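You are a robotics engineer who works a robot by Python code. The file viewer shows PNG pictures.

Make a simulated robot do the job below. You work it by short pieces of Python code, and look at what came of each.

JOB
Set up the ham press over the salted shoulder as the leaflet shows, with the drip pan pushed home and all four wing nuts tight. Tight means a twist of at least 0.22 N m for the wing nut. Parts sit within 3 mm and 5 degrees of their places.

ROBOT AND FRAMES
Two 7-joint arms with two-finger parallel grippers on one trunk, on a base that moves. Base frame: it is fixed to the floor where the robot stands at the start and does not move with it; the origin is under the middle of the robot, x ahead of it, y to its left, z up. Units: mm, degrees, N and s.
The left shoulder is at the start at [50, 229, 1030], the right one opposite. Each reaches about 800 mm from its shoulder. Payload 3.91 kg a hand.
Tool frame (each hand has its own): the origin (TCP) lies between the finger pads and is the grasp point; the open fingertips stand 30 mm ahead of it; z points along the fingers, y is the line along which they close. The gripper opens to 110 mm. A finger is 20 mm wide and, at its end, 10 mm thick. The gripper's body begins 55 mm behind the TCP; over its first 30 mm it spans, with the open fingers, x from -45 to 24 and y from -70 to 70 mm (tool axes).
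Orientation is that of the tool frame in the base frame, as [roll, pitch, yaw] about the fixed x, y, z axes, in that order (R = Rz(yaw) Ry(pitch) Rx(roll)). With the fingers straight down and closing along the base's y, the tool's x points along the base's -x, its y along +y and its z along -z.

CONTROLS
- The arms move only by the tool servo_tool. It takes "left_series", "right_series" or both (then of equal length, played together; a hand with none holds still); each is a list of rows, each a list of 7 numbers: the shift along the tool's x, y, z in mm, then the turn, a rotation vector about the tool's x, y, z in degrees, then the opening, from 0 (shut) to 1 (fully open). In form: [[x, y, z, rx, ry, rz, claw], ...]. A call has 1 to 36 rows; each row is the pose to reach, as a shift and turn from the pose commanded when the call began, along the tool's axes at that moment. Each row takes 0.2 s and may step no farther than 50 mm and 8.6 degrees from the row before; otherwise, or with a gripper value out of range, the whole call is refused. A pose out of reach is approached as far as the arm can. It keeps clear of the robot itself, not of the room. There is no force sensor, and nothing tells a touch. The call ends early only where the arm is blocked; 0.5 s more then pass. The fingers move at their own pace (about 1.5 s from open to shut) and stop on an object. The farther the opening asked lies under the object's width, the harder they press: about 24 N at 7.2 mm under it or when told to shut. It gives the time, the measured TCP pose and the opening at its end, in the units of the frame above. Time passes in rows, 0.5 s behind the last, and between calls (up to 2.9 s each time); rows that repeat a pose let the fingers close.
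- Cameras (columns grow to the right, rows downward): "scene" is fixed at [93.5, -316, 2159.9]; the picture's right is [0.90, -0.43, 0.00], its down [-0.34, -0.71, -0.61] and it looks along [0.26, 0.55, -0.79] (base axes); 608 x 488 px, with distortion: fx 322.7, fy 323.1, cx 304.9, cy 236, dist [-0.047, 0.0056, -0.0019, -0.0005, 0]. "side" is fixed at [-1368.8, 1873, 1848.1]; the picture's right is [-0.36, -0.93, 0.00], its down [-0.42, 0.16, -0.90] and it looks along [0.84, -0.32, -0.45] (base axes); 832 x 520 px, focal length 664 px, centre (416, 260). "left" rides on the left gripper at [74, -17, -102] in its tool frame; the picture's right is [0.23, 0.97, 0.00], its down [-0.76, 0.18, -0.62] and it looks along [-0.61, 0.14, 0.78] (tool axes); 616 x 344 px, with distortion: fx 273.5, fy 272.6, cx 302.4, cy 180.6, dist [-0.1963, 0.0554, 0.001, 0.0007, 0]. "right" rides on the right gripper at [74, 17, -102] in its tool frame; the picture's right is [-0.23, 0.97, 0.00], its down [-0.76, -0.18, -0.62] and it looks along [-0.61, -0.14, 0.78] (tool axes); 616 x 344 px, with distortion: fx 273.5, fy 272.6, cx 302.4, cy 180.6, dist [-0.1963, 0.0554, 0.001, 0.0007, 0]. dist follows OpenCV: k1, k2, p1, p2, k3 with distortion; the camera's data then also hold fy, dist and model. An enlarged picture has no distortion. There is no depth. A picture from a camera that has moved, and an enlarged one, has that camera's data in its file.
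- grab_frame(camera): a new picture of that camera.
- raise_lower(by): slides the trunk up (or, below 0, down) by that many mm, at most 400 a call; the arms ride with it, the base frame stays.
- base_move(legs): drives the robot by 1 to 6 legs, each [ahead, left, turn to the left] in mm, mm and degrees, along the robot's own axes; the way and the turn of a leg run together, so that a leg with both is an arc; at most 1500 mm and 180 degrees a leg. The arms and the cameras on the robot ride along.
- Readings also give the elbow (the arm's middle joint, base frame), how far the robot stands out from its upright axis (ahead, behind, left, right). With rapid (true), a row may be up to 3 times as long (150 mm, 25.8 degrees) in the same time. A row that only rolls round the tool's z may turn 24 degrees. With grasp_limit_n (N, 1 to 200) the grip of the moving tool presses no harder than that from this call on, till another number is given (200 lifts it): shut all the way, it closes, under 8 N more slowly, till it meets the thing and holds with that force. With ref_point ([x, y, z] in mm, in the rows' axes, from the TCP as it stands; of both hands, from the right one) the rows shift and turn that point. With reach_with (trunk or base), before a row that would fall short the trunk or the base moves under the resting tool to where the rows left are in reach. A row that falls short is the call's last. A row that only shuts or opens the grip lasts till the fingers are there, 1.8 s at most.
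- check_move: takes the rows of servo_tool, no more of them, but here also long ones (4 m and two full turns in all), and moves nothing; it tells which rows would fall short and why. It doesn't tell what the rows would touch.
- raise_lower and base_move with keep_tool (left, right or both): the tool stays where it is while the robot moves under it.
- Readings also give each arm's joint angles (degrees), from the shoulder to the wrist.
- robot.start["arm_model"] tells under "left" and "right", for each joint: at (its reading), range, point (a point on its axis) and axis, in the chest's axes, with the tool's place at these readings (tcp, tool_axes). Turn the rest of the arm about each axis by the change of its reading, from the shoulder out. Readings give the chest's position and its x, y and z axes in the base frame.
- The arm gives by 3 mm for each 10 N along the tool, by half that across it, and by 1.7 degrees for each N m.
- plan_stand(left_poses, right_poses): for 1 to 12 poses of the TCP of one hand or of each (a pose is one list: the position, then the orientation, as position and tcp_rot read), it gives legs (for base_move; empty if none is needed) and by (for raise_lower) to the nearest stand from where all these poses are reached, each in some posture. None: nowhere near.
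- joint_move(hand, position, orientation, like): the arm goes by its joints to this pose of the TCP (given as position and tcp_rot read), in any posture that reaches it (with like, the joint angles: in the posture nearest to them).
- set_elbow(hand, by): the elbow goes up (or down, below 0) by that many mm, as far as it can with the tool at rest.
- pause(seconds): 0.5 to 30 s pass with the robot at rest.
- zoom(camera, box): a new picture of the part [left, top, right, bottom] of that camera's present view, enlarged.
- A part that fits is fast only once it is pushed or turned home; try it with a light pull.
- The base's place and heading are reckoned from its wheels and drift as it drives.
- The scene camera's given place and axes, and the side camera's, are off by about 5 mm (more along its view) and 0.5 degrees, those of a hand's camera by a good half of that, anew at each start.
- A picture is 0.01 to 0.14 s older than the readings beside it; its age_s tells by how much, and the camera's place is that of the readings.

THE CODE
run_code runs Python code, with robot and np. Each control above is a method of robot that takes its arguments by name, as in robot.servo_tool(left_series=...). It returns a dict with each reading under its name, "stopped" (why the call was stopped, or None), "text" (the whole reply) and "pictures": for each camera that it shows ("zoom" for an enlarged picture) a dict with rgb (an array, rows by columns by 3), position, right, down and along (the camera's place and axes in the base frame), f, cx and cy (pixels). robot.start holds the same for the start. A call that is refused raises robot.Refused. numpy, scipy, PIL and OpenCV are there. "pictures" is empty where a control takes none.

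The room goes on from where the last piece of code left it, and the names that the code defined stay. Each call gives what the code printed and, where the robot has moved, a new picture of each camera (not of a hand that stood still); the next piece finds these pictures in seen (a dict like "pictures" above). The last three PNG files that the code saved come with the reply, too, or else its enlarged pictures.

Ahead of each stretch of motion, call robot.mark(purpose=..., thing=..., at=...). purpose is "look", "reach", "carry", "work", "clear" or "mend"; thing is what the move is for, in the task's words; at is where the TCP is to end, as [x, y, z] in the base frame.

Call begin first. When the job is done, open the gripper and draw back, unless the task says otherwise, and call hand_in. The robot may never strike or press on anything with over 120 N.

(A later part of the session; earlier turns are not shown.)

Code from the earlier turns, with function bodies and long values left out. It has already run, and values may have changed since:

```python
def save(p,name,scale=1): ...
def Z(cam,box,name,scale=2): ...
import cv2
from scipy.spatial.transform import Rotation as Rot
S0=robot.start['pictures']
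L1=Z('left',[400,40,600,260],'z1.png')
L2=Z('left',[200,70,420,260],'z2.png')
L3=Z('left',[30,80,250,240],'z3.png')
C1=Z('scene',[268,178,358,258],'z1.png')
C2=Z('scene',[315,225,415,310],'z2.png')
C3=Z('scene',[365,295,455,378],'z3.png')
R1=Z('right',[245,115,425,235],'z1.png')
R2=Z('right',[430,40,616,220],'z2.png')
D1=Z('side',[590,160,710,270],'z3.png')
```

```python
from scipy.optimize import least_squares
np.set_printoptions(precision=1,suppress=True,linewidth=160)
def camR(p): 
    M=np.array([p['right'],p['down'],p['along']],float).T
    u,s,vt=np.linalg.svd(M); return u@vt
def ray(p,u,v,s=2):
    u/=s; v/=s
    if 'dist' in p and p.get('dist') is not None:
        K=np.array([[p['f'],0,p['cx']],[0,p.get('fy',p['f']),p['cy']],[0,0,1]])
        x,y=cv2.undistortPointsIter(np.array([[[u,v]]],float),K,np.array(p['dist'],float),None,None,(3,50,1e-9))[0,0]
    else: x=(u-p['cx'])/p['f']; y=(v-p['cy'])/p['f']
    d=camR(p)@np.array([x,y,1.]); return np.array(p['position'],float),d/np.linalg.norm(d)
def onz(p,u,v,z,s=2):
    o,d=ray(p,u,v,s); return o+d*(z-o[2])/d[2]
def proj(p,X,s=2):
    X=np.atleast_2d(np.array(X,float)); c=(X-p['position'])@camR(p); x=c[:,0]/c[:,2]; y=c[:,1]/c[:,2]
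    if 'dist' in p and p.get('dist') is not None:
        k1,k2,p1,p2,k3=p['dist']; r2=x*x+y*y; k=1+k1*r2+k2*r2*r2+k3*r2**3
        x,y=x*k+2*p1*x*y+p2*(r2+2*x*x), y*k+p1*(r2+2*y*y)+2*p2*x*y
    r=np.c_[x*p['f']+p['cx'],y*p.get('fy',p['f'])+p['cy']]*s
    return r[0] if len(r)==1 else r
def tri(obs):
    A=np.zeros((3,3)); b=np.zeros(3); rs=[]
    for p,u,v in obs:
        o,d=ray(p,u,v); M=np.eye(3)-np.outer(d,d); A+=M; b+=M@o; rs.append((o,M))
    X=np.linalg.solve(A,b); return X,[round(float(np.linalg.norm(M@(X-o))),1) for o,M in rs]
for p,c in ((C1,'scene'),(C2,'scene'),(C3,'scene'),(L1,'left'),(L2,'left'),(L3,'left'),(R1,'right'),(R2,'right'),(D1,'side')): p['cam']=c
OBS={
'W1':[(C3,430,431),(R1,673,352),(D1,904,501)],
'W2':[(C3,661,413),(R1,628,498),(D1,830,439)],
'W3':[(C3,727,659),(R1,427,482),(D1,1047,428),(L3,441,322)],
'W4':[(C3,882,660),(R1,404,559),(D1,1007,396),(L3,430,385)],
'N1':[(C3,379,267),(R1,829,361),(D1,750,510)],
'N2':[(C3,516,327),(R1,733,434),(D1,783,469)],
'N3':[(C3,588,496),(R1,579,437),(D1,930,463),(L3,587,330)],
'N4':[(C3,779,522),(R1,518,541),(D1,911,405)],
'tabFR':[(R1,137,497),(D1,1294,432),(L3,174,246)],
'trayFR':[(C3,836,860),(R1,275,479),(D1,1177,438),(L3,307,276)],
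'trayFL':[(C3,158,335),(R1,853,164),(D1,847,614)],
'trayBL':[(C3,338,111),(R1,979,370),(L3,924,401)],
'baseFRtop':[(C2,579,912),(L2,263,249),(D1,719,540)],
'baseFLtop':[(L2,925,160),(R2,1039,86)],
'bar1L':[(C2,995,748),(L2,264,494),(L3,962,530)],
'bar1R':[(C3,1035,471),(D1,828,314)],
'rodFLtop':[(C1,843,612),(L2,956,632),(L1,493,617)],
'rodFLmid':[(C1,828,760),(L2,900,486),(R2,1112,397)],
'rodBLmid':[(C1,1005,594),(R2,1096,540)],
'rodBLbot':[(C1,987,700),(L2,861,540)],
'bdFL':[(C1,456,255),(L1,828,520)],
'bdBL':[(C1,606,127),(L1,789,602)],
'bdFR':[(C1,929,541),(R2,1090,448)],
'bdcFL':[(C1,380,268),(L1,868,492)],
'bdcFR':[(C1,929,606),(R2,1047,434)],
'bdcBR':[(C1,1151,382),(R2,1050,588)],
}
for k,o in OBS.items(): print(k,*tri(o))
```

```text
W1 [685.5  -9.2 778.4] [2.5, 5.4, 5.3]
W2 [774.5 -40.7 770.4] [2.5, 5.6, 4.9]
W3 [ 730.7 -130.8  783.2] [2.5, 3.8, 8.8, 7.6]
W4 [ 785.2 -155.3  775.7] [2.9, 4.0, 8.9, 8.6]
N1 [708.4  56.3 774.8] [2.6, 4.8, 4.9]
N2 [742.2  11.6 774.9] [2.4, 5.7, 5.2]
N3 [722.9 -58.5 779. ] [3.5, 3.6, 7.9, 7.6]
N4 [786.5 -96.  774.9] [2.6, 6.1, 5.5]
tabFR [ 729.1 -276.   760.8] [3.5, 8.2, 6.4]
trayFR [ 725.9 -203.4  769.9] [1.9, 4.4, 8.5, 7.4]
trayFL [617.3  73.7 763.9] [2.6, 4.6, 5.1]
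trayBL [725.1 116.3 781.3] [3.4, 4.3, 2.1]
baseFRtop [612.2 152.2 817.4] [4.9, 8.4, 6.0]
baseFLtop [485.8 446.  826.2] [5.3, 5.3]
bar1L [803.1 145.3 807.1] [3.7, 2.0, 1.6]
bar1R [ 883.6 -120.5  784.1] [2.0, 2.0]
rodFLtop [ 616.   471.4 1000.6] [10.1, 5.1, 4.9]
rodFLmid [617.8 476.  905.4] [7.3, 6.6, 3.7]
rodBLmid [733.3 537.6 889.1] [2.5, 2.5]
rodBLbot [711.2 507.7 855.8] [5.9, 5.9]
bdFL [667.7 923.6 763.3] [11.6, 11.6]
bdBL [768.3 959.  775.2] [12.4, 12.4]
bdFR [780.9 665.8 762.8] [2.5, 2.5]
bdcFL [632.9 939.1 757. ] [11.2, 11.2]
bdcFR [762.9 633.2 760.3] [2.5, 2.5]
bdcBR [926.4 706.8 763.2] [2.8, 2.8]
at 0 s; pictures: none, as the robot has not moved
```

```python
CAMS=['scene','side','left','right']
CORR={c:np.zeros(6) for c in CAMS}
def corrected(p,c6=None):
    c6=CORR[p['cam']] if c6 is None else c6
    R=camR(p); q=dict(p); R2=R@Rot.from_rotvec(np.radians(c6[3:])).as_matrix()
    q['position']=np.array(p['position'],float)+R@c6[:3]; q['right'],q['down'],q['along']=R2.T; return q
PRI={'scene':np.array([4,4,7,.4,.4,.4]),'side':np.array([4,4,7,.4,.4,.4]),'left':np.array([2.5,2.5,3.5,.25,.25,.25]),'right':np.array([2.5,2.5,3.5,.25,.25,.25])}
def BA(OBS,extra=None,sig=1.5):
    ks=list(OBS); X0=np.array([tri(OBS[k])[0] for k in ks])
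    def f(x):
        cs={c:x[6*i:6*i+6] for i,c in enumerate(CAMS)}; X=x[24:].reshape(-1,3); r=[cs[c]/PRI[c] for c in CAMS]; cache={}
        for k,P in zip(ks,X):
            for p,u,v in OBS[k]:
                if id(p) not in cache: cache[id(p)]=corrected(p,cs[p['cam']])
                r.append((proj(cache[id(p)],P)-[u,v])/sig)
        if extra: r.append(np.array(extra(dict(zip(ks,X)))))
        return np.concatenate(r)
    s=least_squares(f,np.r_[np.zeros(24),X0.ravel()],loss='soft_l1',f_scale=2)
    for i,c in enumerate(CAMS): CORR[c]=s.x[6*i:6*i+6]
    return dict(zip(ks,s.x[24:].reshape(-1,3)))
O2={k:v for k,v in OBS.items() if k not in('rodBLbot',)}
def ex(P):
    e=[]
    for a,b in (('W1','W3'),('W2','W4'),('N1','N2'),('N1','N3'),('N1','N4'),('trayFR','trayFL'),('trayFL','trayBL'),('baseFRtop','baseFLtop'),('bar1L','bar1R'),('bdFL','bdBL'),('bdFL','bdFR'),('bdFL','bdcFL'),('bdFL','bdcFR'),('bdFL','bdcBR'),('rodFLmid','rodBLmid')): e.append((P[a][2]-P[b][2])/0.5)
    e+=list((P['rodFLtop']-P['rodFLmid'])[:2]/0.5)
    return e
PT=BA(O2,ex)
for c in CAMS: print(c,np.round(CORR[c],2).tolist())
for k in PT: print(k,PT[k],[np.round(proj(corrected(p),PT[k])-[u,v],1).tolist() for p,u,v in OBS[k]])
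```

```text
scene [2.19, 3.02, -2.43, -0.03, 0.27, 0.37]
side [-0.33, -0.46, 0.98, 0.03, 0.21, 0.14]
left [1.82, -0.9, -1.84, 0.15, 0.35, -0.36]
right [0.14, 0.98, 1.1, -0.23, -0.26, 0.09]
W1 [685.1 -17.4 779.8] [[0.0, -0.3], [0.1, 0.5], [0.5, 0.5]]
W2 [773.8 -49.4 772.1] [[-0.2, 0.1], [0.2, 0.6], [0.1, 0.1]]
W3 [ 733.4 -137.8  779.8] [[0.8, -0.6], [0.2, -1.7], [0.9, -0.1], [0.1, 0.6]]
W4 [ 788.4 -162.6  772.1] [[-0.1, 0.4], [-0.2, -0.4], [0.4, -0.5], [1.1, 0.8]]
N1 [708.2  47.8 776.5] [[-0.1, -0.7], [-0.7, 0.0], [0.0, 0.4]]
N2 [741.8   3.  776.5] [[-0.5, 0.4], [0.4, 1.9], [0.3, 1.1]]
N3 [725.4 -64.8 776.4] [[-0.5, 1.3], [0.7, -1.8], [-0.9, -0.4], [-1.4, 3.8]]
N4 [ 785.6 -104.6  776.4] [[0.4, -0.2], [1.1, 0.4], [1.1, 0.6]]
tabFR [ 731.7 -282.9  757.6] [[-0.4, 0.4], [-1.5, -0.2], [-0.4, -1.5]]
trayFR [ 729.1 -211.3  765.7] [[-0.0, 0.1], [-0.5, 1.0], [0.1, 0.3], [0.9, -0.7]]
trayFL [617.4  65.6 765.5] [[0.2, -1.2], [-0.6, -0.4], [0.4, -0.1]]
trayBL [737.8 114.6 765.5] [[0.1, -0.8], [-0.1, -0.4], [-0.8, -0.2]]
baseFRtop [612.6 146.7 815. ] [[0.2, 0.9], [0.2, -1.7], [-1.5, -1.2]]
baseFLtop [490.  453.7 814.9] [[-0.2, -0.6], [0.4, 0.6]]
bar1L [821.7 144.8 784.2] [[0.3, 0.5], [0.5, 0.4], [0.4, -0.3]]
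bar1R [ 882.5 -133.   784.1] [[-0.2, 0.2], [-0.2, -0.7]]
rodFLtop [628.3 484.  984.4] [[0.4, 1.8], [0.6, 1.2], [0.3, -0.1]]
rodFLmid [628.4 483.9 891.8] [[0.3, -1.6], [-0.8, -0.2], [0.0, -1.5]]
rodBLmid [736.3 527.4 891.8] [[-0.6, -0.3], [-0.5, 0.3]]
bdFL [666.2 917.6 765.9] [[0.1, 0.0], [0.2, -0.1]]
bdBL [773.7 966.2 766. ] [[0.1, -0.3], [-0.2, -0.8]]
bdFR [784.6 654.6 765.9] [[-0.2, -0.2], [-0.3, -0.0]]
bdcFL [628.6 926.  765.9] [[-0.1, 0.0], [-0.1, 0.1]]
bdcFR [765.2 620.2 765.9] [[0.1, 0.5], [0.6, 0.6]]
bdcBR [930.2 695.  765.9] [[-0.4, -0.2], [-0.4, 0.3]]
at 0 s; pictures: none, as the robot has not moved
```

```python
O2['tabBL']=[(C1,697,29),(L1,790,624)]
del O2['tabBL']
def cc(p): return corrected(p)
print('table FL from L1',onz(cc(L1),1105,42,757.6),'table BL from C1',onz(cc(C1),697,29,757.6))
print('base FL bottom L2',onz(cc(L2),893,113,757.6),'R2',onz(cc(R2),939,63,757.6))
print('base FR bottom L2',onz(cc(L2),290,199,757.6),'D1',onz(cc(D1),701,661,757.6))
def hz(p,u,v,xy):
    o,d=ray(p,u,v); t=((np.array(xy[:2])-o[:2])@d[:2])/(d[:2]@d[:2]); return o+t*d
print('board corner bottom',hz(cc(C1),928,628,PT['bdcFR']),hz(cc(R2),1027,424,PT['bdcFR']),hz(cc(C1),380,293,PT['bdcFL']))
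print('base corner bottom',hz(cc(L2),893,113,PT['baseFLtop']),hz(cc(R2),939,63,PT['baseFLtop']),hz(cc(L2),290,199,PT['baseFRtop']),hz(cc(D1),701,661,PT['baseFRtop']))
print('tray bottom',hz(cc(D1),846,628,PT['trayFL']),hz(cc(D1),1175,453,PT['trayFR']))
d=PT['baseFLtop']-PT['baseFRtop']; print(np.linalg.norm(d),np.degrees(np.arctan2(-d[0],d[1])))
d=onz(cc(L1),1105,42,757.6)-PT['tabFR']; print(np.linalg.norm(d),np.degrees(np.arctan2(-d[0],d[1])))
for k,(u,v) in {'FR':(812,430),'BR':(975,245),'FL':(232,40)}.items(): print(k,onz(cc(C2),u,v,984.4))
print('BL',onz(cc(C1),1027,444,984.4))
for k,(u,v) in {'FR':(735,652),'BR':(891,470),'BL':(366,120)}.items(): print(k,onz(cc(C2),u,v,815))
```

```text
table FL from L1 [297.7 789.3 757.6] table BL from C1 [ 853.5 1018.3  757.6]
base FL bottom L2 [489.2 452.9 757.6] R2 [490.  453.6 757.6]
base FR bottom L2 [613.6 146.2 757.6] D1 [613.1 144.6 757.6]
board corner bottom [765.9 619.7 750.3] [765.6 619.9 751.1] [628.2 926.2 748.3]
base corner bottom [489.8 453.8 755.5] [490.  453.6 757.5] [612.5 146.7 759.6] [611.7 145.8 758.3]
tray bottom [617.1  65.3 758.9] [ 728.9 -211.6  758.4]
330.52407553156087 21.772757604324394
1156.670215602685 22.035474730082807
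FR [734.3 219.1 984.4]
BR [842.1 263.6 984.4]
FL [628.2 484.  984.4]
BL [736.9 528.7 984.4]
FR [734.6 218.9 815. ]
BR [845.6 264.8 815. ]
BL [738.  530.6 815. ]
at 0 s; pictures: none, as the robot has not moved
```

```python
O2['bdcFRb']=[(C1,928,628),(R2,1027,424)]
O2['baseFLb']=[(L2,893,113),(R2,939,63)]
O2['baseFRb']=[(L2,290,199),(D1,701,661)]
O2['trayFLb']=[(D1,846,628),(R1,850,157)]
def ex2(P):
    e=ex(P)
    for k in ('bdcFRb','baseFLb','baseFRb','trayFLb'): e.append((P[k][2]-P['tabFR'][2])/0.4)
    for a,b in (('bdcFRb','bdcFR'),('baseFLb','baseFLtop'),('baseFRb','baseFRtop'),('trayFLb','trayFL')): e+=list((P[a]-P[b])[:2]/0.5)
    # the board's holes and the rods have the same spacing
    return e
PT=BA(O2,ex2)
for c in CAMS: print(c,np.round(CORR[c],2).tolist())
for k in PT: print(k,PT[k],[np.round(proj(corrected(p),PT[k])-[u,v],1).tolist() for p,u,v in O2[k]])
zt=PT['rodFLtop'][2]
RD={k:onz(cc(C2),u,v,zt) for k,(u,v) in {'FR':(812,430),'BR':(975,245),'FL':(232,40)}.items()}; RD['BL']=onz(cc(C1),1027,444,zt)
print(RD)
n=np.linalg.norm
print(n(RD['FR']-RD['FL']),n(RD['BR']-RD['BL']),n(RD['FR']-RD['BR']),n(RD['FL']-RD['BL']))
print(n(PT['bdFL']-PT['bdFR']),n(PT['bdFL']-PT['bdBL']),n(PT['bar1L']-PT['bar1R']))
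```

```text
scene [2.3, 1.25, -0.38, -0.07, 0.25, 0.3]
side [-0.71, -0.25, 1.51, 0.08, 0.19, 0.22]
left [1.71, -0.2, -2.45, 0.11, 0.45, -0.33]
right [-0.72, 0.06, 1.49, -0.35, -0.05, 0.17]
W1 [685.5 -16.1 780.8] [[0.1, -0.3], [0.3, 0.6], [0.8, 0.7]]
W2 [774.1 -47.9 773.2] [[-0.1, 0.1], [0.2, 0.6], [0.3, 0.3]]
W3 [ 733.7 -136.2  780.8] [[0.6, -0.3], [0.3, -1.4], [0.9, 0.0], [0.2, 1.0]]
W4 [ 788.7 -160.9  773.2] [[-0.3, 0.7], [-0.2, -0.1], [0.4, -0.4], [1.1, 1.2]]
N1 [708.5  49.1 777.5] [[0.1, -1.0], [-0.6, -0.0], [0.4, 0.6]]
N2 [742.1   4.5 777.6] [[-0.3, 0.2], [0.5, 1.8], [0.5, 1.4]]
N3 [725.8 -63.3 777.5] [[-0.5, 1.4], [0.8, -1.6], [-0.7, -0.4], [-1.2, 4.1]]
N4 [ 785.9 -103.   777.5] [[0.3, -0.1], [1.2, 0.6], [1.1, 0.7]]
tabFR [ 730.9 -280.   759.4] [[0.3, 0.2], [-1.4, -0.9], [-0.9, -1.7]]
trayFR [ 729.5 -209.7  766.6] [[-0.5, 0.4], [-0.7, 1.4], [-0.1, 0.3], [1.0, -0.3]]
trayFL [618.   66.9 766.4] [[0.6, -1.6], [-0.4, -0.1], [0.6, 0.0]]
trayBL [738.1 115.9 766.5] [[0.5, -1.1], [-0.4, -1.0], [-0.5, -0.3]]
baseFRtop [612.8 147.7 816.2] [[0.5, 0.7], [0.2, -1.6], [-0.3, -1.5]]
baseFLtop [489.9 454.3 816.3] [[-0.3, -1.1], [0.0, 0.4]]
bar1L [821.5 146.  785.6] [[0.4, 0.4], [0.5, 0.2], [0.5, -0.5]]
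bar1R [ 882.6 -131.2  785.5] [[-0.2, 0.2], [-0.2, -0.8]]
rodFLtop [627.  483.3 987.3] [[0.3, 1.7], [0.3, 1.2], [0.1, -0.1]]
rodFLmid [627.  483.1 895.1] [[0.1, -2.0], [-1.4, -0.4], [0.4, -1.4]]
rodBLmid [734.5 526.5 895.2] [[-0.7, -0.6], [-0.9, 0.0]]
bdFL [662.5 911.  773.7] [[0.2, 0.1], [0.4, -0.0]]
bdBL [769.1 959.3 773.8] [[0.0, -0.2], [-0.2, -0.6]]
bdFR [780.3 649.9 773.7] [[-0.2, 0.2], [0.1, 0.5]]
bdcFL [625.1 919.3 773.7] [[0.1, 0.1], [0.2, 0.0]]
bdcFR [761.  615.3 773.8] [[0.4, 1.5], [0.5, 1.3]]
bdcBR [924.9 690.5 773.7] [[-0.6, -0.2], [-0.5, 0.6]]
bdcFRb [761.1 615.1 759.3] [[-0.8, -0.4], [0.5, 0.5]]
baseFLb [489.8 454.1 759.4] [[0.4, 1.2], [-0.1, -0.5]]
baseFRb [612.8 147.5 759.5] [[0.2, -1.2], [-1.2, -0.4]]
trayFLb [618.1  66.9 759.7] [[-1.1, 0.3], [-1.2, -1.4]]
{'FR': array([733. , 219.4, 987.3]), 'BR': array([840.4, 263.8, 987.3]), 'FL': array([626.8, 483.1, 987.3]), 'BL': array([735.1, 527.8, 987.3])}
284.2915810001814 284.2207866551771 116.24448707435495 117.13056411690984
286.46393935394593 117.09648873885781 283.85804947762375
at 0 s; pictures: none, as the robot has not moved
```

```python
TH=np.radians(22.0); U=np.array([np.cos(TH),np.sin(TH),0]); V=np.array([-np.sin(TH),np.cos(TH),0]); ZZ=np.array([0,0,1.])
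def uv(P): P=np.array(P); return np.array([P@U,P@V,P[2]])
def xy(u,v,z): return U*u+V*v+ZZ*z
for k in PT: print(k,uv(PT[k]))
for k in RD: print(k,uv(RD[k]))
La=Z('left',[470,70,560,125],'z1.png'); La['cam']='left'
Lb=Z('left',[335,85,415,135],'z2.png'); Lb['cam']='left'
Ca=Z('scene',[262,215,322,265],'z3.png'); Ca['cam']='scene'
```

```text
W1 [ 629.6 -271.7  780.8]
W2 [ 699.8 -334.3  773.2]
W3 [ 629.3 -401.1  780.8]
W4 [ 671.  -444.7  773.2]
N1 [ 675.3 -219.9  777.5]
N2 [ 689.8 -273.9  777.6]
N3 [ 649.2 -330.6  777.5]
N4 [ 690.1 -389.9  777.5]
tabFR [ 572.8 -533.4  759.4]
trayFR [ 597.9 -467.7  766.6]
trayFL [ 598.  -169.5  766.4]
trayBL [ 727.8 -169.   766.5]
baseFRtop [623.5 -92.6 816.2]
baseFLtop [624.4 237.7 816.3]
bar1L [ 816.4 -172.4  785.6]
bar1R [ 769.2 -452.3  785.5]
rodFLtop [762.4 213.2 987.3]
rodFLmid [762.3 213.  895.1]
rodBLmid [878.3 213.  895.2]
bdFL [955.5 596.5 773.7]
bdBL [1072.5  601.3  773.8]
bdFR [967.  310.3 773.7]
bdcFL [924.  618.1 773.7]
bdcFR [936.1 285.4 773.8]
bdcBR [1116.2  293.7  773.7]
bdcFRb [936.1 285.2 759.3]
baseFLb [624.3 237.6 759.4]
baseFRb [623.4 -92.8 759.5]
trayFLb [ 598.2 -169.5  759.7]
FR [761.8 -71.1 987.3]
BR [878.1 -70.2 987.3]
FL [762.2 213.1 987.3]
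BL [879.3 214.  987.3]
at 0 s; pictures: z1.png, z2.png, z3.png
```

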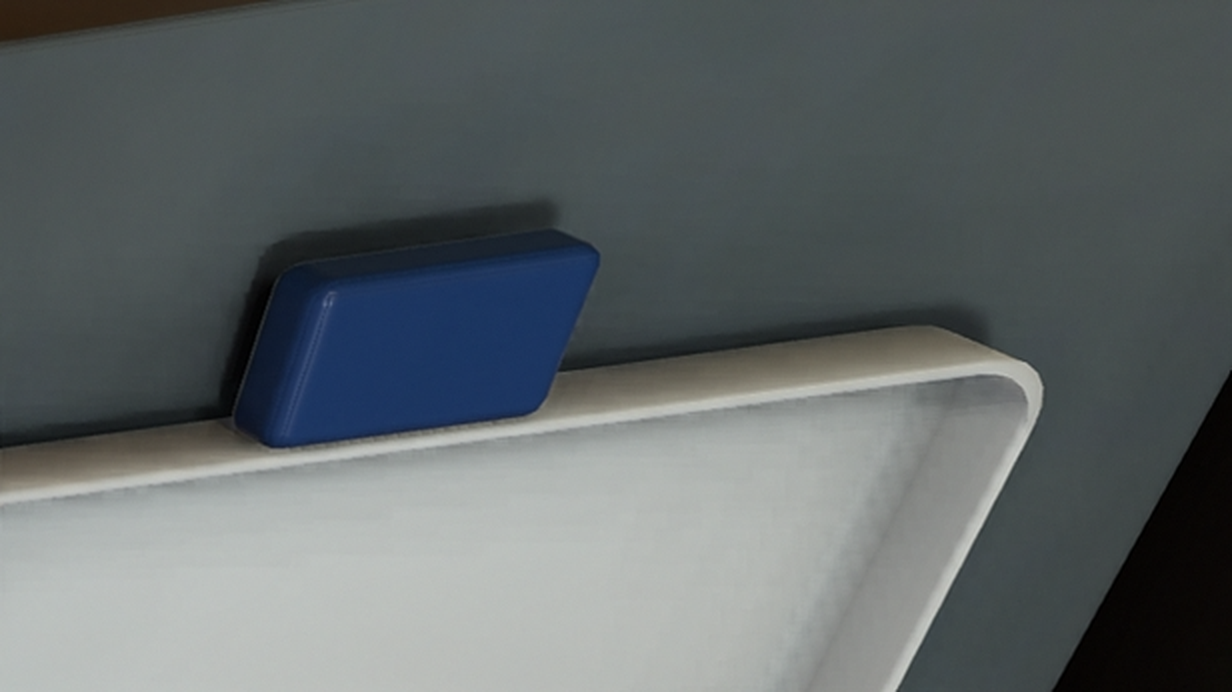

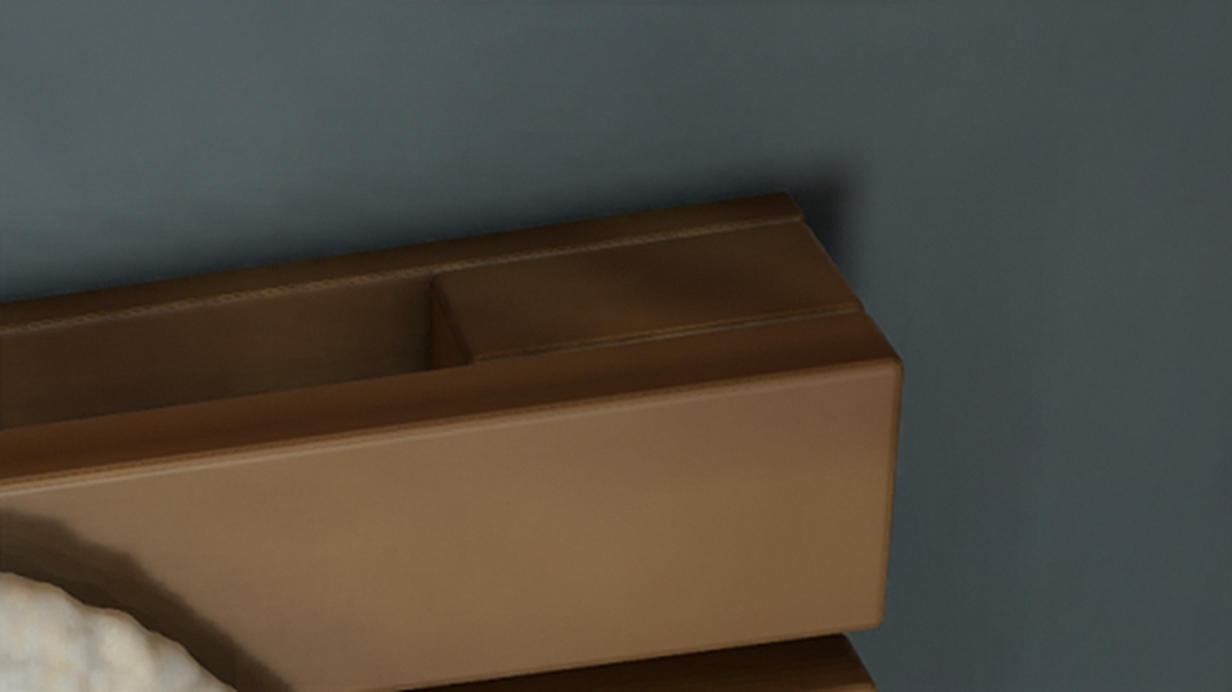

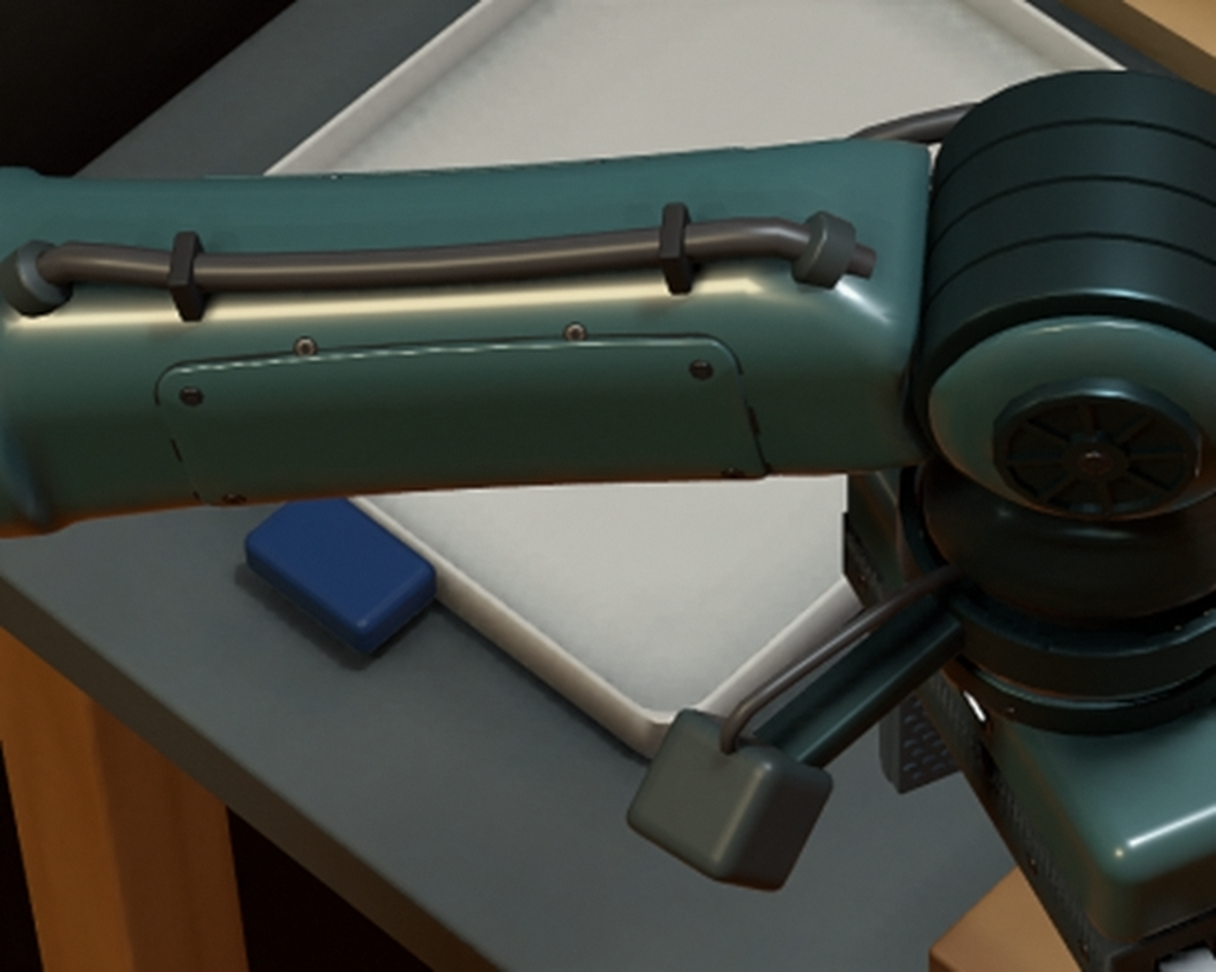

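```python
def onu(p,a,b,u0):
    o,d=ray(p,a,b); return o+d*(u0-o@U)/(d@U)
def onv(p,a,b,v0):
    o,d=ray(p,a,b); return o+d*(v0-o@V)/(d@V)
print('tab FR top',uv(tri([(cc(La),326,293),(cc(Ca),361,628)])[0]),tri([(cc(La),326,293),(cc(Ca),361,628)])[1])
print('tab FL top',uv(tri([(cc(La),598,253),(cc(Ca),247,542)])[0]),tri([(cc(La),598,253),(cc(Ca),247,542)])[1])
print('tab BR top',uv(tri([(cc(La),275,446),(cc(Ca),433,570)])[0]),tri([(cc(La),275,446),(cc(Ca),433,570)])[1])
for nm,(a,b) in {'slot L bot':(435,275),'slot L top':(473,360),'corner floor':(803,218),'corner slat bot':(863,310),'corner top':(902,362),'corner bot':(790,192)}.items(): print(nm,uv(onu(cc(Lb),a,b,624.2)))
for nm,(a,b) in {'slot R bot':(639,673),'slot R top':(647,607)}.items(): print(nm,uv(onu(cc(D1),a,b,623.6)))
for nm,(a,b) in {'slot R bot':(382,196),'slot R top':(369,221)}.items(): print(nm,uv(onu(cc(L2),a,b,623.6)))
for z in (778,780,782):
  print(z)
  for nm,(p,a,b) in {'front1':(L1,650,236),'front2':(L1,940,194),'left1':(L1,962,218),'left2':(L1,835,468),'back1':(L1,800,492),'back2':(L1,625,509),'right1':(L1,616,260),'right2':(L1,576,440),'Cleft1':(C1,150,551),'Cleft2':(C1,400,347),'Cback1':(C1,455,343),'Cback2':(C1,665,486),'Cfront1':(Ca,360,503),'Cfront2':(Ca,640,710),'Cright':(Ca,760,652)}.items(): print('  ',nm,uv(onz(cc(p),a,b,z)))
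print('base back right',uv(onz(cc(C2),1020,398,816.3)),'back left',uv(onz(cc(C1),1045,579,816.3)))
print('fridge/wall: table BL',uv(onz(cc(C1),697,29,759.5)),'FL',uv(onz(cc(L1),1105,42,759.5)))
```

```text
tab FR top [616.6 436.8 778.8] [0.2, 0.2]
tab FL top [614.6 478.3 782.4] [0.3, 0.3]
tab BR top [641.5 433.3 783.7] [0.5, 0.5]
slot L bot [624.2 185.2 768.9]
slot L top [624.2 185.1 798.6]
corner floor [624.2 237.7 767.1]
corner slat bot [624.2 237.1 799.8]
corner top [624.2 237.5 817. ]
corner bot [624.2 238.4 757.4]
slot R bot [623.6 -41.4 769.2]
slot R top [623.6 -39.5 800.2]
slot R bot [623.6 -37.6 773.8]
slot R top [623.6 -39.5 802.3]
778
   front1 [648.3 369.5 778. ]
   front2 [646.4 549.4 778. ]
   left1 [665.7 571.5 778. ]
   left2 [885.5 573.6 778. ]
   back1 [910.4 554.1 778. ]
   back2 [908.9 406.5 778. ]
   right1 [662.7 350.4 778. ]
   right2 [821.4 349.9 778. ]
   Cleft1 [718.9 570.1 778. ]
   Cleft2 [889.3 572.2 778. ]
   Cback1 [908.9 554.4 778. ]
   Cback2 [907.8 420.3 778. ]
   Cfront1 [646.5 467.3 778. ]
   Cfront2 [647.7 362.6 778. ]
   Cright [683.3 351.7 778. ]
780
   front1 [647.3 368.4 780. ]
   front2 [645.4 547.4 780. ]
   left1 [664.7 569.5 780. ]
   left2 [883.5 571.6 780. ]
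   back1 [908.3 552.1 780. ]
   back2 [906.8 405.2 780. ]
   right1 [661.6 349.3 780. ]
   right2 [819.7 348.8 780. ]
   Cleft1 [717.8 568.8 780. ]
   Cleft2 [887.9 570.9 780. ]
   Cback1 [907.6 553.1 780. ]
   Cback2 [906.4 419.2 780. ]
   Cfront1 [645.6 466.1 780. ]
   Cfront2 [646.8 361.6 780. ]
   Cright [682.3 350.7 780. ]
782
   front1 [646.3 367.2 782. ]
   front2 [644.4 545.5 782. ]
   left1 [663.6 567.5 782. ]
   left2 [881.5 569.5 782. ]
   back1 [906.1 550.2 782. ]
   back2 [904.7 403.9 782. ]
   right1 [660.6 348.2 782. ]
   right2 [817.9 347.8 782. ]
   Cleft1 [716.7 567.5 782. ]
   Cleft2 [886.6 569.6 782. ]
   Cback1 [906.2 551.8 782. ]
   Cback2 [905.1 418.2 782. ]
   Cfront1 [644.6 465.  782. ]
   Cfront2 [645.8 360.6 782. ]
   Cright [681.3 349.7 782. ]
base back right [952.7 -91.6 816.3] back left [953.7 238.6 816.3]
fridge/wall: table BL [1170.4  623.8  759.5] FL [572.  621.  759.5]
at 0 s; pictures: none, as the robot has not moved
```

```python
Db=Z('side',[640,150,832,520],'z1.png'); Db['cam']='side'
Cb=Z('scene',[458,278,500,318],'z2.png'); Cb['cam']='scene'
Cc=Z('scene',[150,260,450,488],'z3.png'); Cc['cam']='scene'
```

```text
at 0 s; pictures: z1.png, z2.png, z3.png
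```

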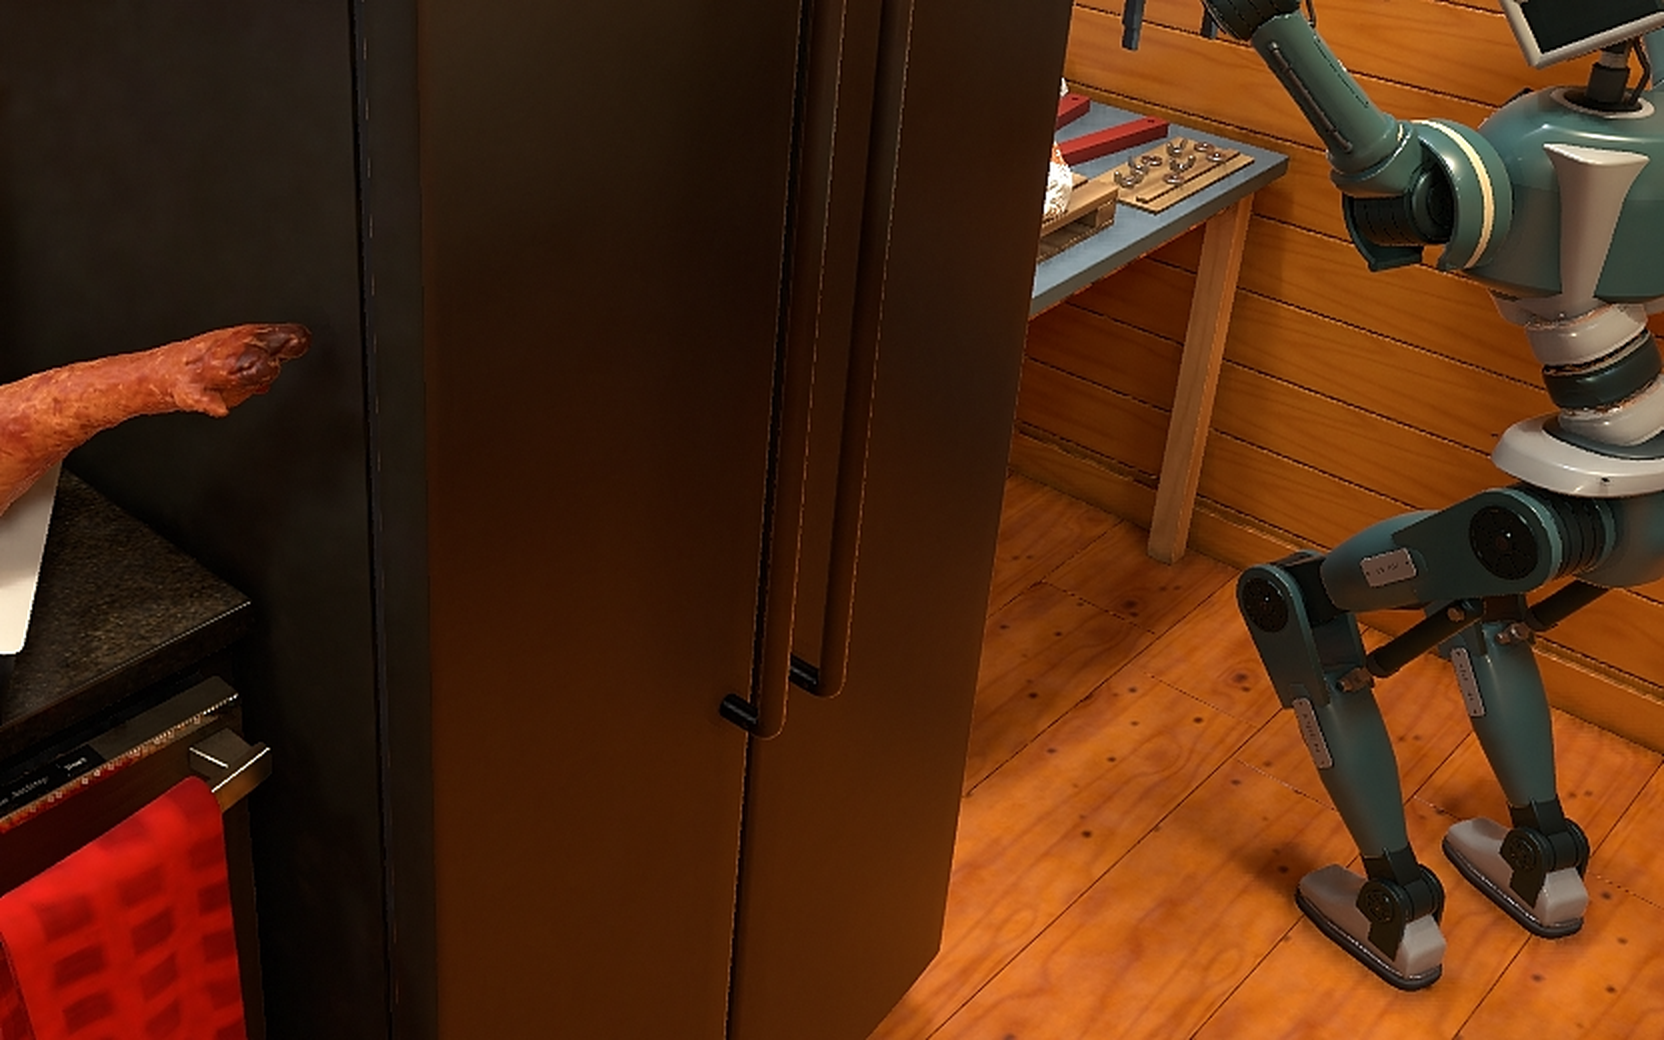

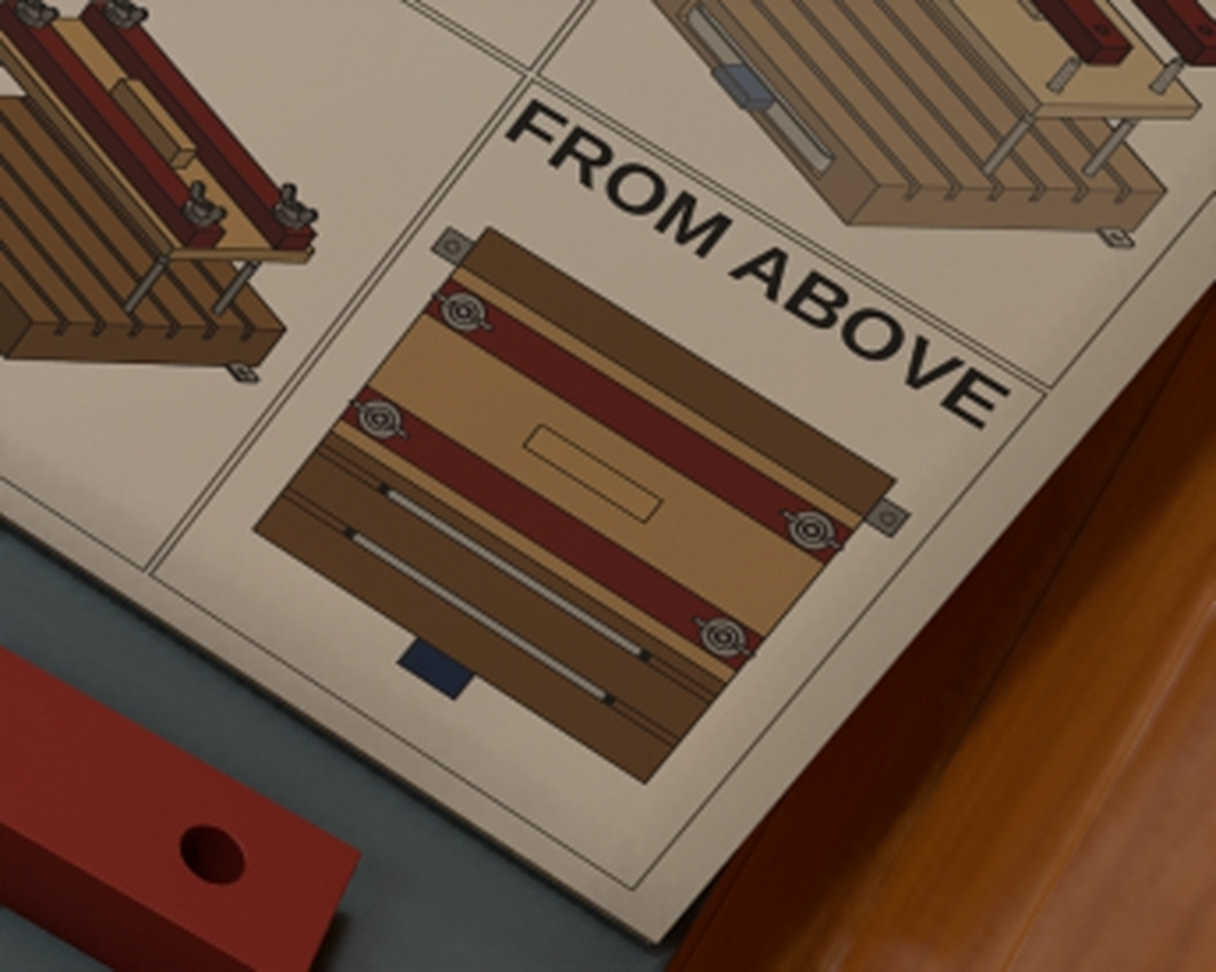

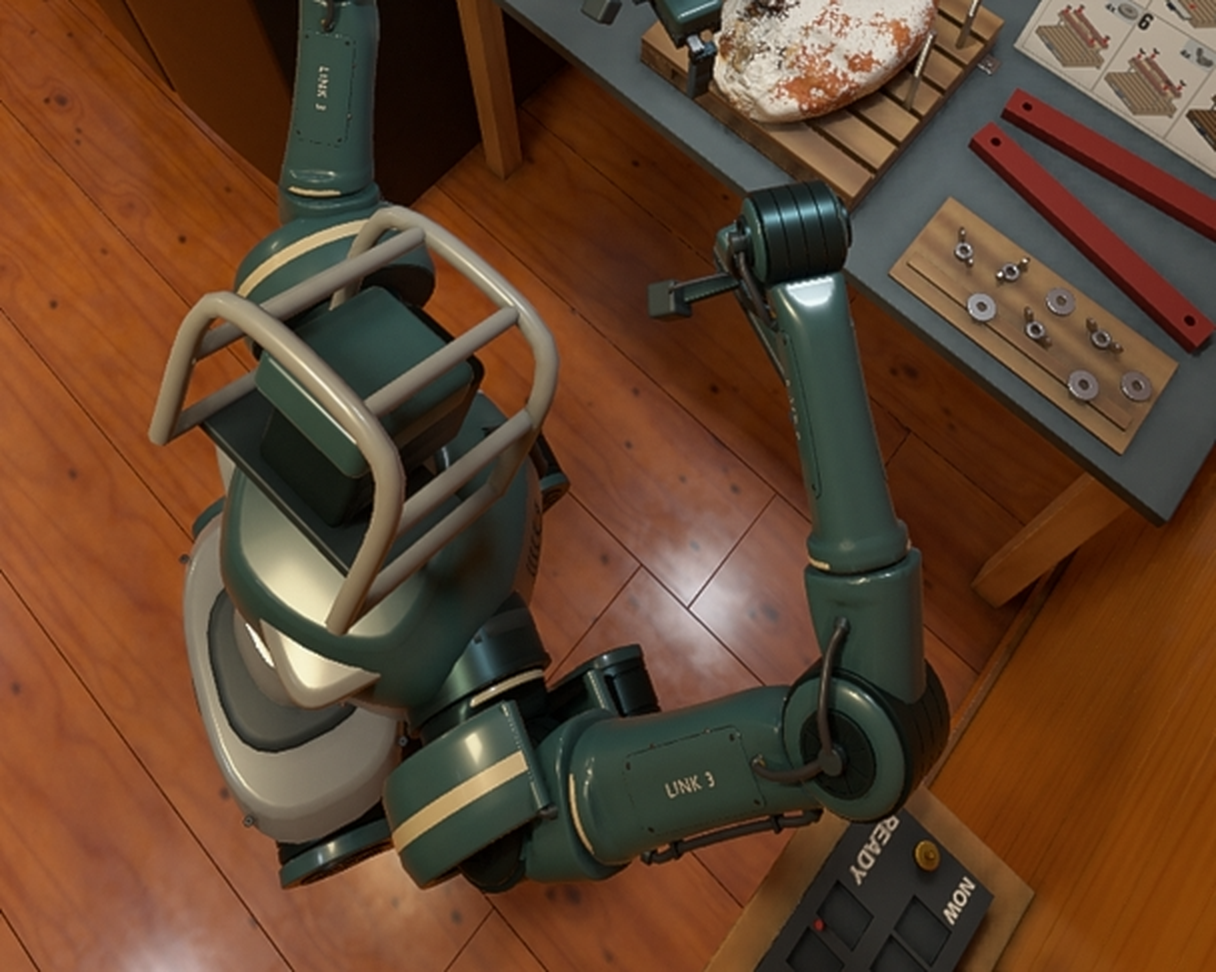

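```python
for k in S0: S0[k]['cam']=k
print('knob',uv(tri([(cc(Cc),927,855),(cc(S0['right']),100,216)])[0]))
print('shelf corner a',uv(tri([(cc(Cc),1034,893),(cc(S0['right']),138,286)])[0]),tri([(cc(Cc),1034,893),(cc(S0['right']),138,286)])[1])
print('shelf corner b',uv(tri([(cc(Cc),921,790),(cc(S0['right']),244,162)])[0]),tri([(cc(Cc),921,790),(cc(S0['right']),244,162)])[1])
def ony(p,a,b,y0):
    o,d=ray(p,a,b); return o+d*(y0-o[1])/d[1]
print('knee',ony(cc(Db),1238,595,150),'toe',ony(cc(Db),1297,895,130),'pelvis',ony(cc(Db),1493,455,60),'waist',ony(cc(Db),1528,330,0))
print('fridge corner floor',uv(onz(cc(Db),940,950,0)), uv(onz(cc(Cc),290,185,0)),uv(onz(cc(Cc),480,143,0)))
print('table legs',uv(onz(cc(Cc),500,178,0)),uv(onz(cc(Cc),995,605,0)),'wall floor',uv(onz(cc(Cc),1035,600,0)))
AM=robot.start['arm_model']
def FK(h,q):
    m=AM[h]; T=np.eye(4); pts=[]
    for i in range(7):
        a=np.array(m['axis'][i]); a/=np.linalg.norm(a); p=np.array(m['point'][i]); pts.append(T[:3,:3]@p+T[:3,3])
        R=Rot.from_rotvec(a*np.radians(q[i]-m['at'][i])).as_matrix(); Ti=np.eye(4); Ti[:3,:3]=R; Ti[:3,3]=p-R@p; T=T@Ti
    A=np.array(m['tool_axes']).T
    return T[:3,:3]@np.array(m['tcp'])+T[:3,3],T[:3,:3]@A,np.array(pts)
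ST=dict(robot.start)
def Rm(e): return Rot.from_euler('xyz',e,degrees=True).as_matrix()
def eul(R): return Rot.from_matrix(R).as_euler('xyz',degrees=True)
def Rz(a): return Rot.from_euler('z',a,degrees=True).as_matrix()
RDOWN=np.diag([-1.,1,-1])
def Rtool(yaw=0,tilt=0):
    # yaw relative to the table axes; tilt>0: fingers lean toward the tool's -x (away from the camera)
    return Rz(22+yaw)@Rot.from_euler('y',-tilt,degrees=True).as_matrix()@RDOWN
print(Rtool(0,30)@[0,0,1])
for nm,P,R in (('tab',xy(630,457,795),Rtool(0,0)),('tab30',xy(615,457,795),Rtool(0,35)),('pre',xy(335,72,810),Rtool(0,0)),('pre30',xy(320,72,810),Rtool(0,35)),('home',xy(600,72,810),Rtool(0,35)),('board',xy(1020,454,805),Rtool(90,0)),('board2',xy(1020,454,805),Rtool(-90,0))):
    r=robot.plan_stand(left_poses=[list(P)+list(eul(R))]); print(nm,r['text'])
```

```text
knob [ 141.3 -480.2  983.3]
shelf corner a [ 180.5 -558.   948.4] [1.1, 1.1]
shelf corner b [ 181.  -460.2  863.8] [13.0, 13.0]
knee [247.8 150.  352. ] toe [ 56.7 130.  -30.9] pelvis [ -2.3  60.  695.2] waist [ 41.9   0.  831.5]
fridge corner floor [366.3 572.8   0. ] [332.4 852.2   0. ] [633.1 651.4   0. ]
table legs [607.3 570.    0. ] [ 614.5 -508.8    0. ] wall floor [ 661.8 -550.7    0. ]
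[ 0.5  0.2 -0.9]
tab legs: [[75.0, 75.0, 0.0]]
by: 0.0
tab30 legs: []
by: 0.0
pre legs: []
by: 0.0
pre30 legs: []
by: 200.0
home legs: []
by: 0.0
board legs: [[225.0, 375.0, 0.0], [0.0, 0.0, -15.0]]
by: 0.0
board2 legs: [[225.0, 375.0, 0.0], [0.0, 0.0, -15.0]]
by: 0.0
at 0 s; pictures: scene, side
```

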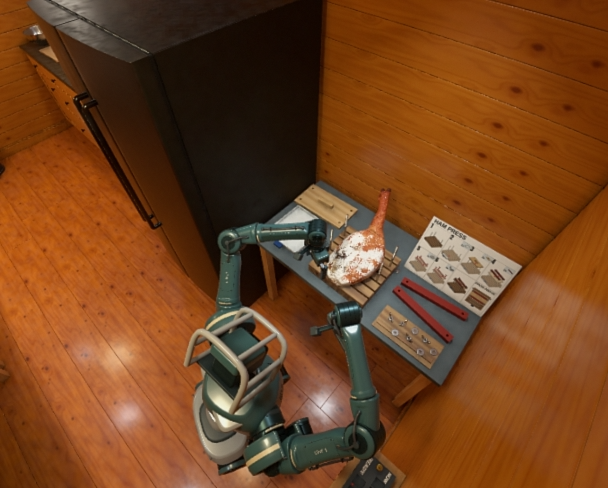

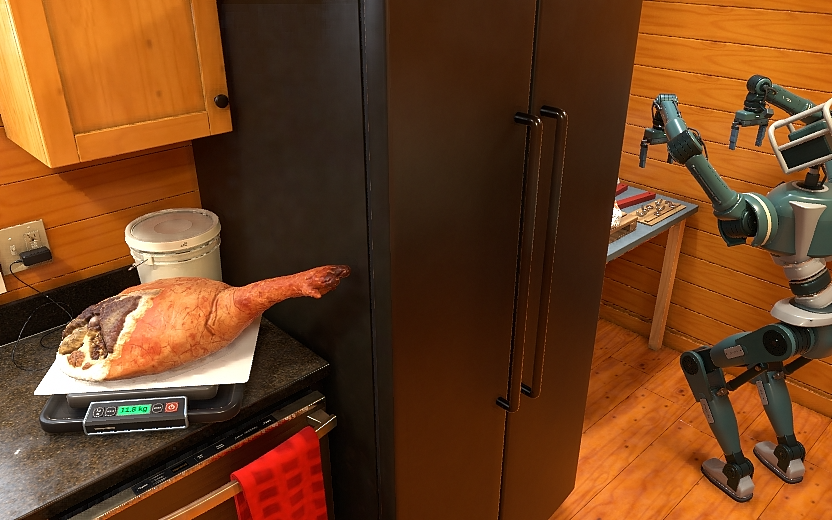

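```python
from scipy.spatial.transform import Slerp
CMD={h:[np.array(ST[h+'_position'],float),Rm(ST[h+'_tcp_rot']),1.0] for h in ('left','right')}
for h in CMD: CMD[h][1]=RDOWN.copy()
def upd(r):
    for k,v in r.items():
        if k!='pictures': ST[k]=v
    return r
def meas(h): return np.array(ST[h+'_position'],float),Rm(ST[h+'_tcp_rot'])
def sync(h): P,R=meas(h); CMD[h][0]=P; CMD[h][1]=R
def rv(R): return np.degrees(Rot.from_matrix(R).as_rotvec())
def RV(v): return Rot.from_rotvec(np.radians(v)).as_matrix()
def lerp(a,b,t): return [a[0]+(b[0]-a[0])*t, a[1]@RV(rv(a[1].T@b[1])*t), a[2]+(b[2]-a[2])*t]
def cost(a,b,v,w): return max(n(b[0]-a[0])/v, n(rv(a[1].T@b[1]))/w)
def path(start,wps,v=40,w=7.5,blend=40,ease=True,nmin=1):
    W=[list(start)]+[[np.array(p[0],float),p[1],p[2]] for p in wps]
    D=[W[0]]; cur=W[0]
    for i in range(1,len(W)):
        if i<len(W)-1 and blend>0:
            l1=max(n(W[i][0]-W[i-1][0]),1e-6); l2=max(n(W[i+1][0]-W[i][0]),1e-6)
            a=lerp(W[i],W[i-1],min(.5,blend/l1)); b=lerp(W[i],W[i+1],min(.5,blend/l2))
            D+=[lerp(cur,a,t) for t in np.linspace(0,1,40)[1:]]
            D+=[lerp(lerp(a,W[i],t),lerp(W[i],b,t),t) for t in np.linspace(0,1,30)[1:]]; cur=b
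        else:
            D+=[lerp(cur,W[i],t) for t in np.linspace(0,1,40)[1:]]; cur=W[i]
    s=np.r_[0,np.cumsum([cost(D[i],D[i+1],v,w)+1e-9 for i in range(len(D)-1)])]
    T=s[-1]
    if ease and T>1.5:
        N=int(np.ceil(T+1.5)); wt=np.ones(N); wt[0]=.5; wt[-1]=.3
        if N>3: wt[-2]=.7
        while wt.sum()<T: wt=np.insert(wt,1,1.)
    else: wt=np.ones(max(nmin,int(np.ceil(T))))
    out=[]
    for x in np.cumsum(wt)/wt.sum()*T:
        j=min(np.searchsorted(s,x),len(s)-1); j=max(j,1); out.append(lerp(D[j-1],D[j],np.clip((x-s[j-1])/(s[j]-s[j-1]),0,1)))
    return out
def rows(h,poses,start=None):
    P0,R0,_=start or CMD[h]
    return [[float(x) for x in list(R0.T@(P-P0))+list(rv(R0.T@R))+[np.clip(g,0,1)]] for P,R,g in poses]
def show(h):
    P,R=meas(h); print(h,'uv',uv(P),'err',uv(P-CMD[h][0]),'rot err',np.round(rv(R@CMD[h][1].T),2).tolist(),'grip',ST[h+'_grip_width'],'q',np.array(ST[h+'_joint angles']),'elbow',uv(ST[h+'_elbow']),'chest z',ST['chest position'][2],'t',ST['clock'])
def play(quiet=False,kw={},**PS):
    N=max(len(p) for p in PS.values())
    PS={h:list(p)+[p[-1]]*(N-len(p)) for h,p in PS.items()}
    k=int(np.ceil(N/36)); m=int(np.ceil(N/k))
    for i in range(0,N,m):
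        r=upd(robot.servo_tool(**{h+'_series':rows(h,p[i:i+m]) for h,p in PS.items()},**kw))
        for h,p in PS.items(): CMD[h]=list(p[i:i+m][-1])
        if r['stopped']:
            print('STOPPED',r['stopped']); print(r['text']); break
    if not quiet:
        for h in PS: show(h)
    return r
def go(h,wps,kw={},quiet=False,**a): return play(quiet=quiet,kw=kw,**{h:path(CMD[h],wps,**a)})
def chk(h,wps):
    r=robot.check_move(**{h+'_series':rows(h,[[np.array(p[0],float),p[1],p[2]] for p in wps])}); print(r['text']); return r
def mark(purpose,thing,at): robot.mark(purpose=purpose,thing=thing,at=[float(x) for x in at])
def G(mm): return mm/110.
for tilt in (15,25):
    R=Rtool(0,tilt); off=-30*(R@ZZ)
    r=chk('left',[(xy(632,457,850)+off,R,.7),(xy(632,457,768)+off,R,.7),(xy(632,457,783)+off,R,.3),(xy(335,380,783)+off,R,.3),(xy(335,72,783)+off,R,.3),(xy(612,72,783)+off,R,.3)])
```

```text
left hand would fall short: row 5, 6 (row 5: joint 4 at its end (1 is at the shoulder); short by 292.0 mm and 0.0 degrees; another posture of the arm reaches the last pose; with reach_with the robot looks for a place from which the rows are in reach)
left hand would fall short: row 4, 5, 6 (row 4: joint 4 at its end (1 is at the shoulder); short by 7.0 mm and 0.0 degrees; another posture of the arm reaches the last pose; with reach_with the robot looks for a place from which the rows are in reach)
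at 0 s; pictures: scene, side
```

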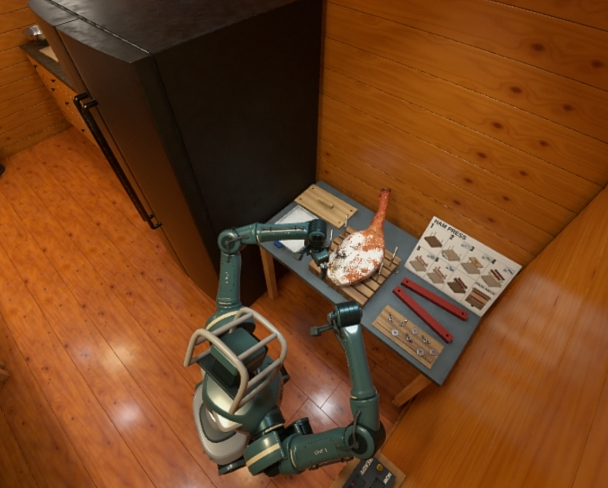

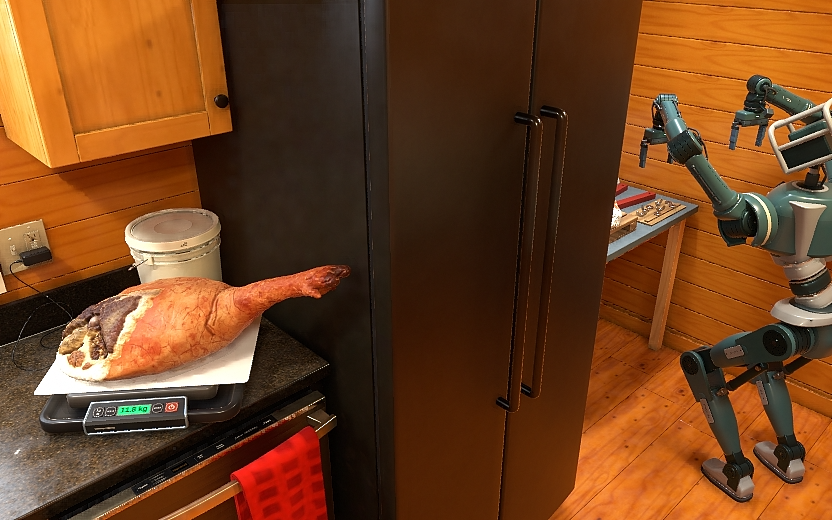

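```python
mark('reach','drip pan',xy(620,457,795))
r=upd(robot.raise_lower(by=200,keep_tool='both')); print(r['text'])
for h in CMD: show(h)
for tilt in (15,25,30):
    R=Rtool(0,tilt); off=-30*(R@ZZ)
    r=chk('left',[(xy(610,457,850)+off,R,.7),(xy(632,457,768)+off,R,.7),(xy(632,457,783)+off,R,.3),(xy(335,380,783)+off,R,.3),(xy(335,72,783)+off,R,.3),(xy(612,72,783)+off,R,.3)])
```

```text
clock: 3.5
left_position: [425.6, 268.5, 1134.5]
left_tcp_rot: [179.9, 0.0, 180.0]
left_grip_width: 109.7
left_joint angles: [-34.7, 135.2, 35.0, 108.1, 122.6, -72.2, 39.5]
left_elbow: [194.9, 435.2, 1407.3]
right_position: [350.1, -46.6, 1186.4]
right_tcp_rot: [-180.0, 0.0, -180.0]
right_grip_width: 110.1
right_joint angles: [116.7, 25.5, -90.6, 110.6, -63.5, 91.7, -94.5]
right_elbow: [307.3, -343.6, 1359.9]
trunk travel left (down, up): [-450.0, 53.0]
robot x, y, heading: [0.6, -0.7, -0.1]
stands out: [475.0, 295.0, 514.0, 398.0]
chest position: [-0.1, 1.0, 1229.2]
chest axes: [[1.0, 0.0, 0.0], [0.0, 1.0, 0.0], [0.0, 0.0, 1.0]]
left uv [ 495.2   89.5 1134.5] err [ 0.4  0.6 -2. ] rot err [0.1, -0.0, -0.0] grip 109.7 q [-34.7 135.2  35.  108.1 122.6 -72.2  39.5] elbow [ 343.7  330.5 1407.3] chest z 1229.2 t 3.5
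right uv [ 307.2 -174.4 1186.4] err [ 0.4 -0.4 -1.7] rot err [-0.0, -0.0, 0.0] grip 110.1 q [116.7  25.5 -90.6 110.6 -63.5  91.7 -94.5] elbow [ 156.2 -433.7 1359.9] chest z 1229.2 t 3.5
left hand would fall short: row 2, 3, 4, 5, 6 (row 2: joint 1 at its end (1 is at the shoulder); short by 71.0 mm and 0.0 degrees; another posture of the arm reaches the last pose; with reach_with the robot looks for a place from which the rows are in reach)
every row is in reach
every row is in reach
at 3 s; pictures: scene, side
```

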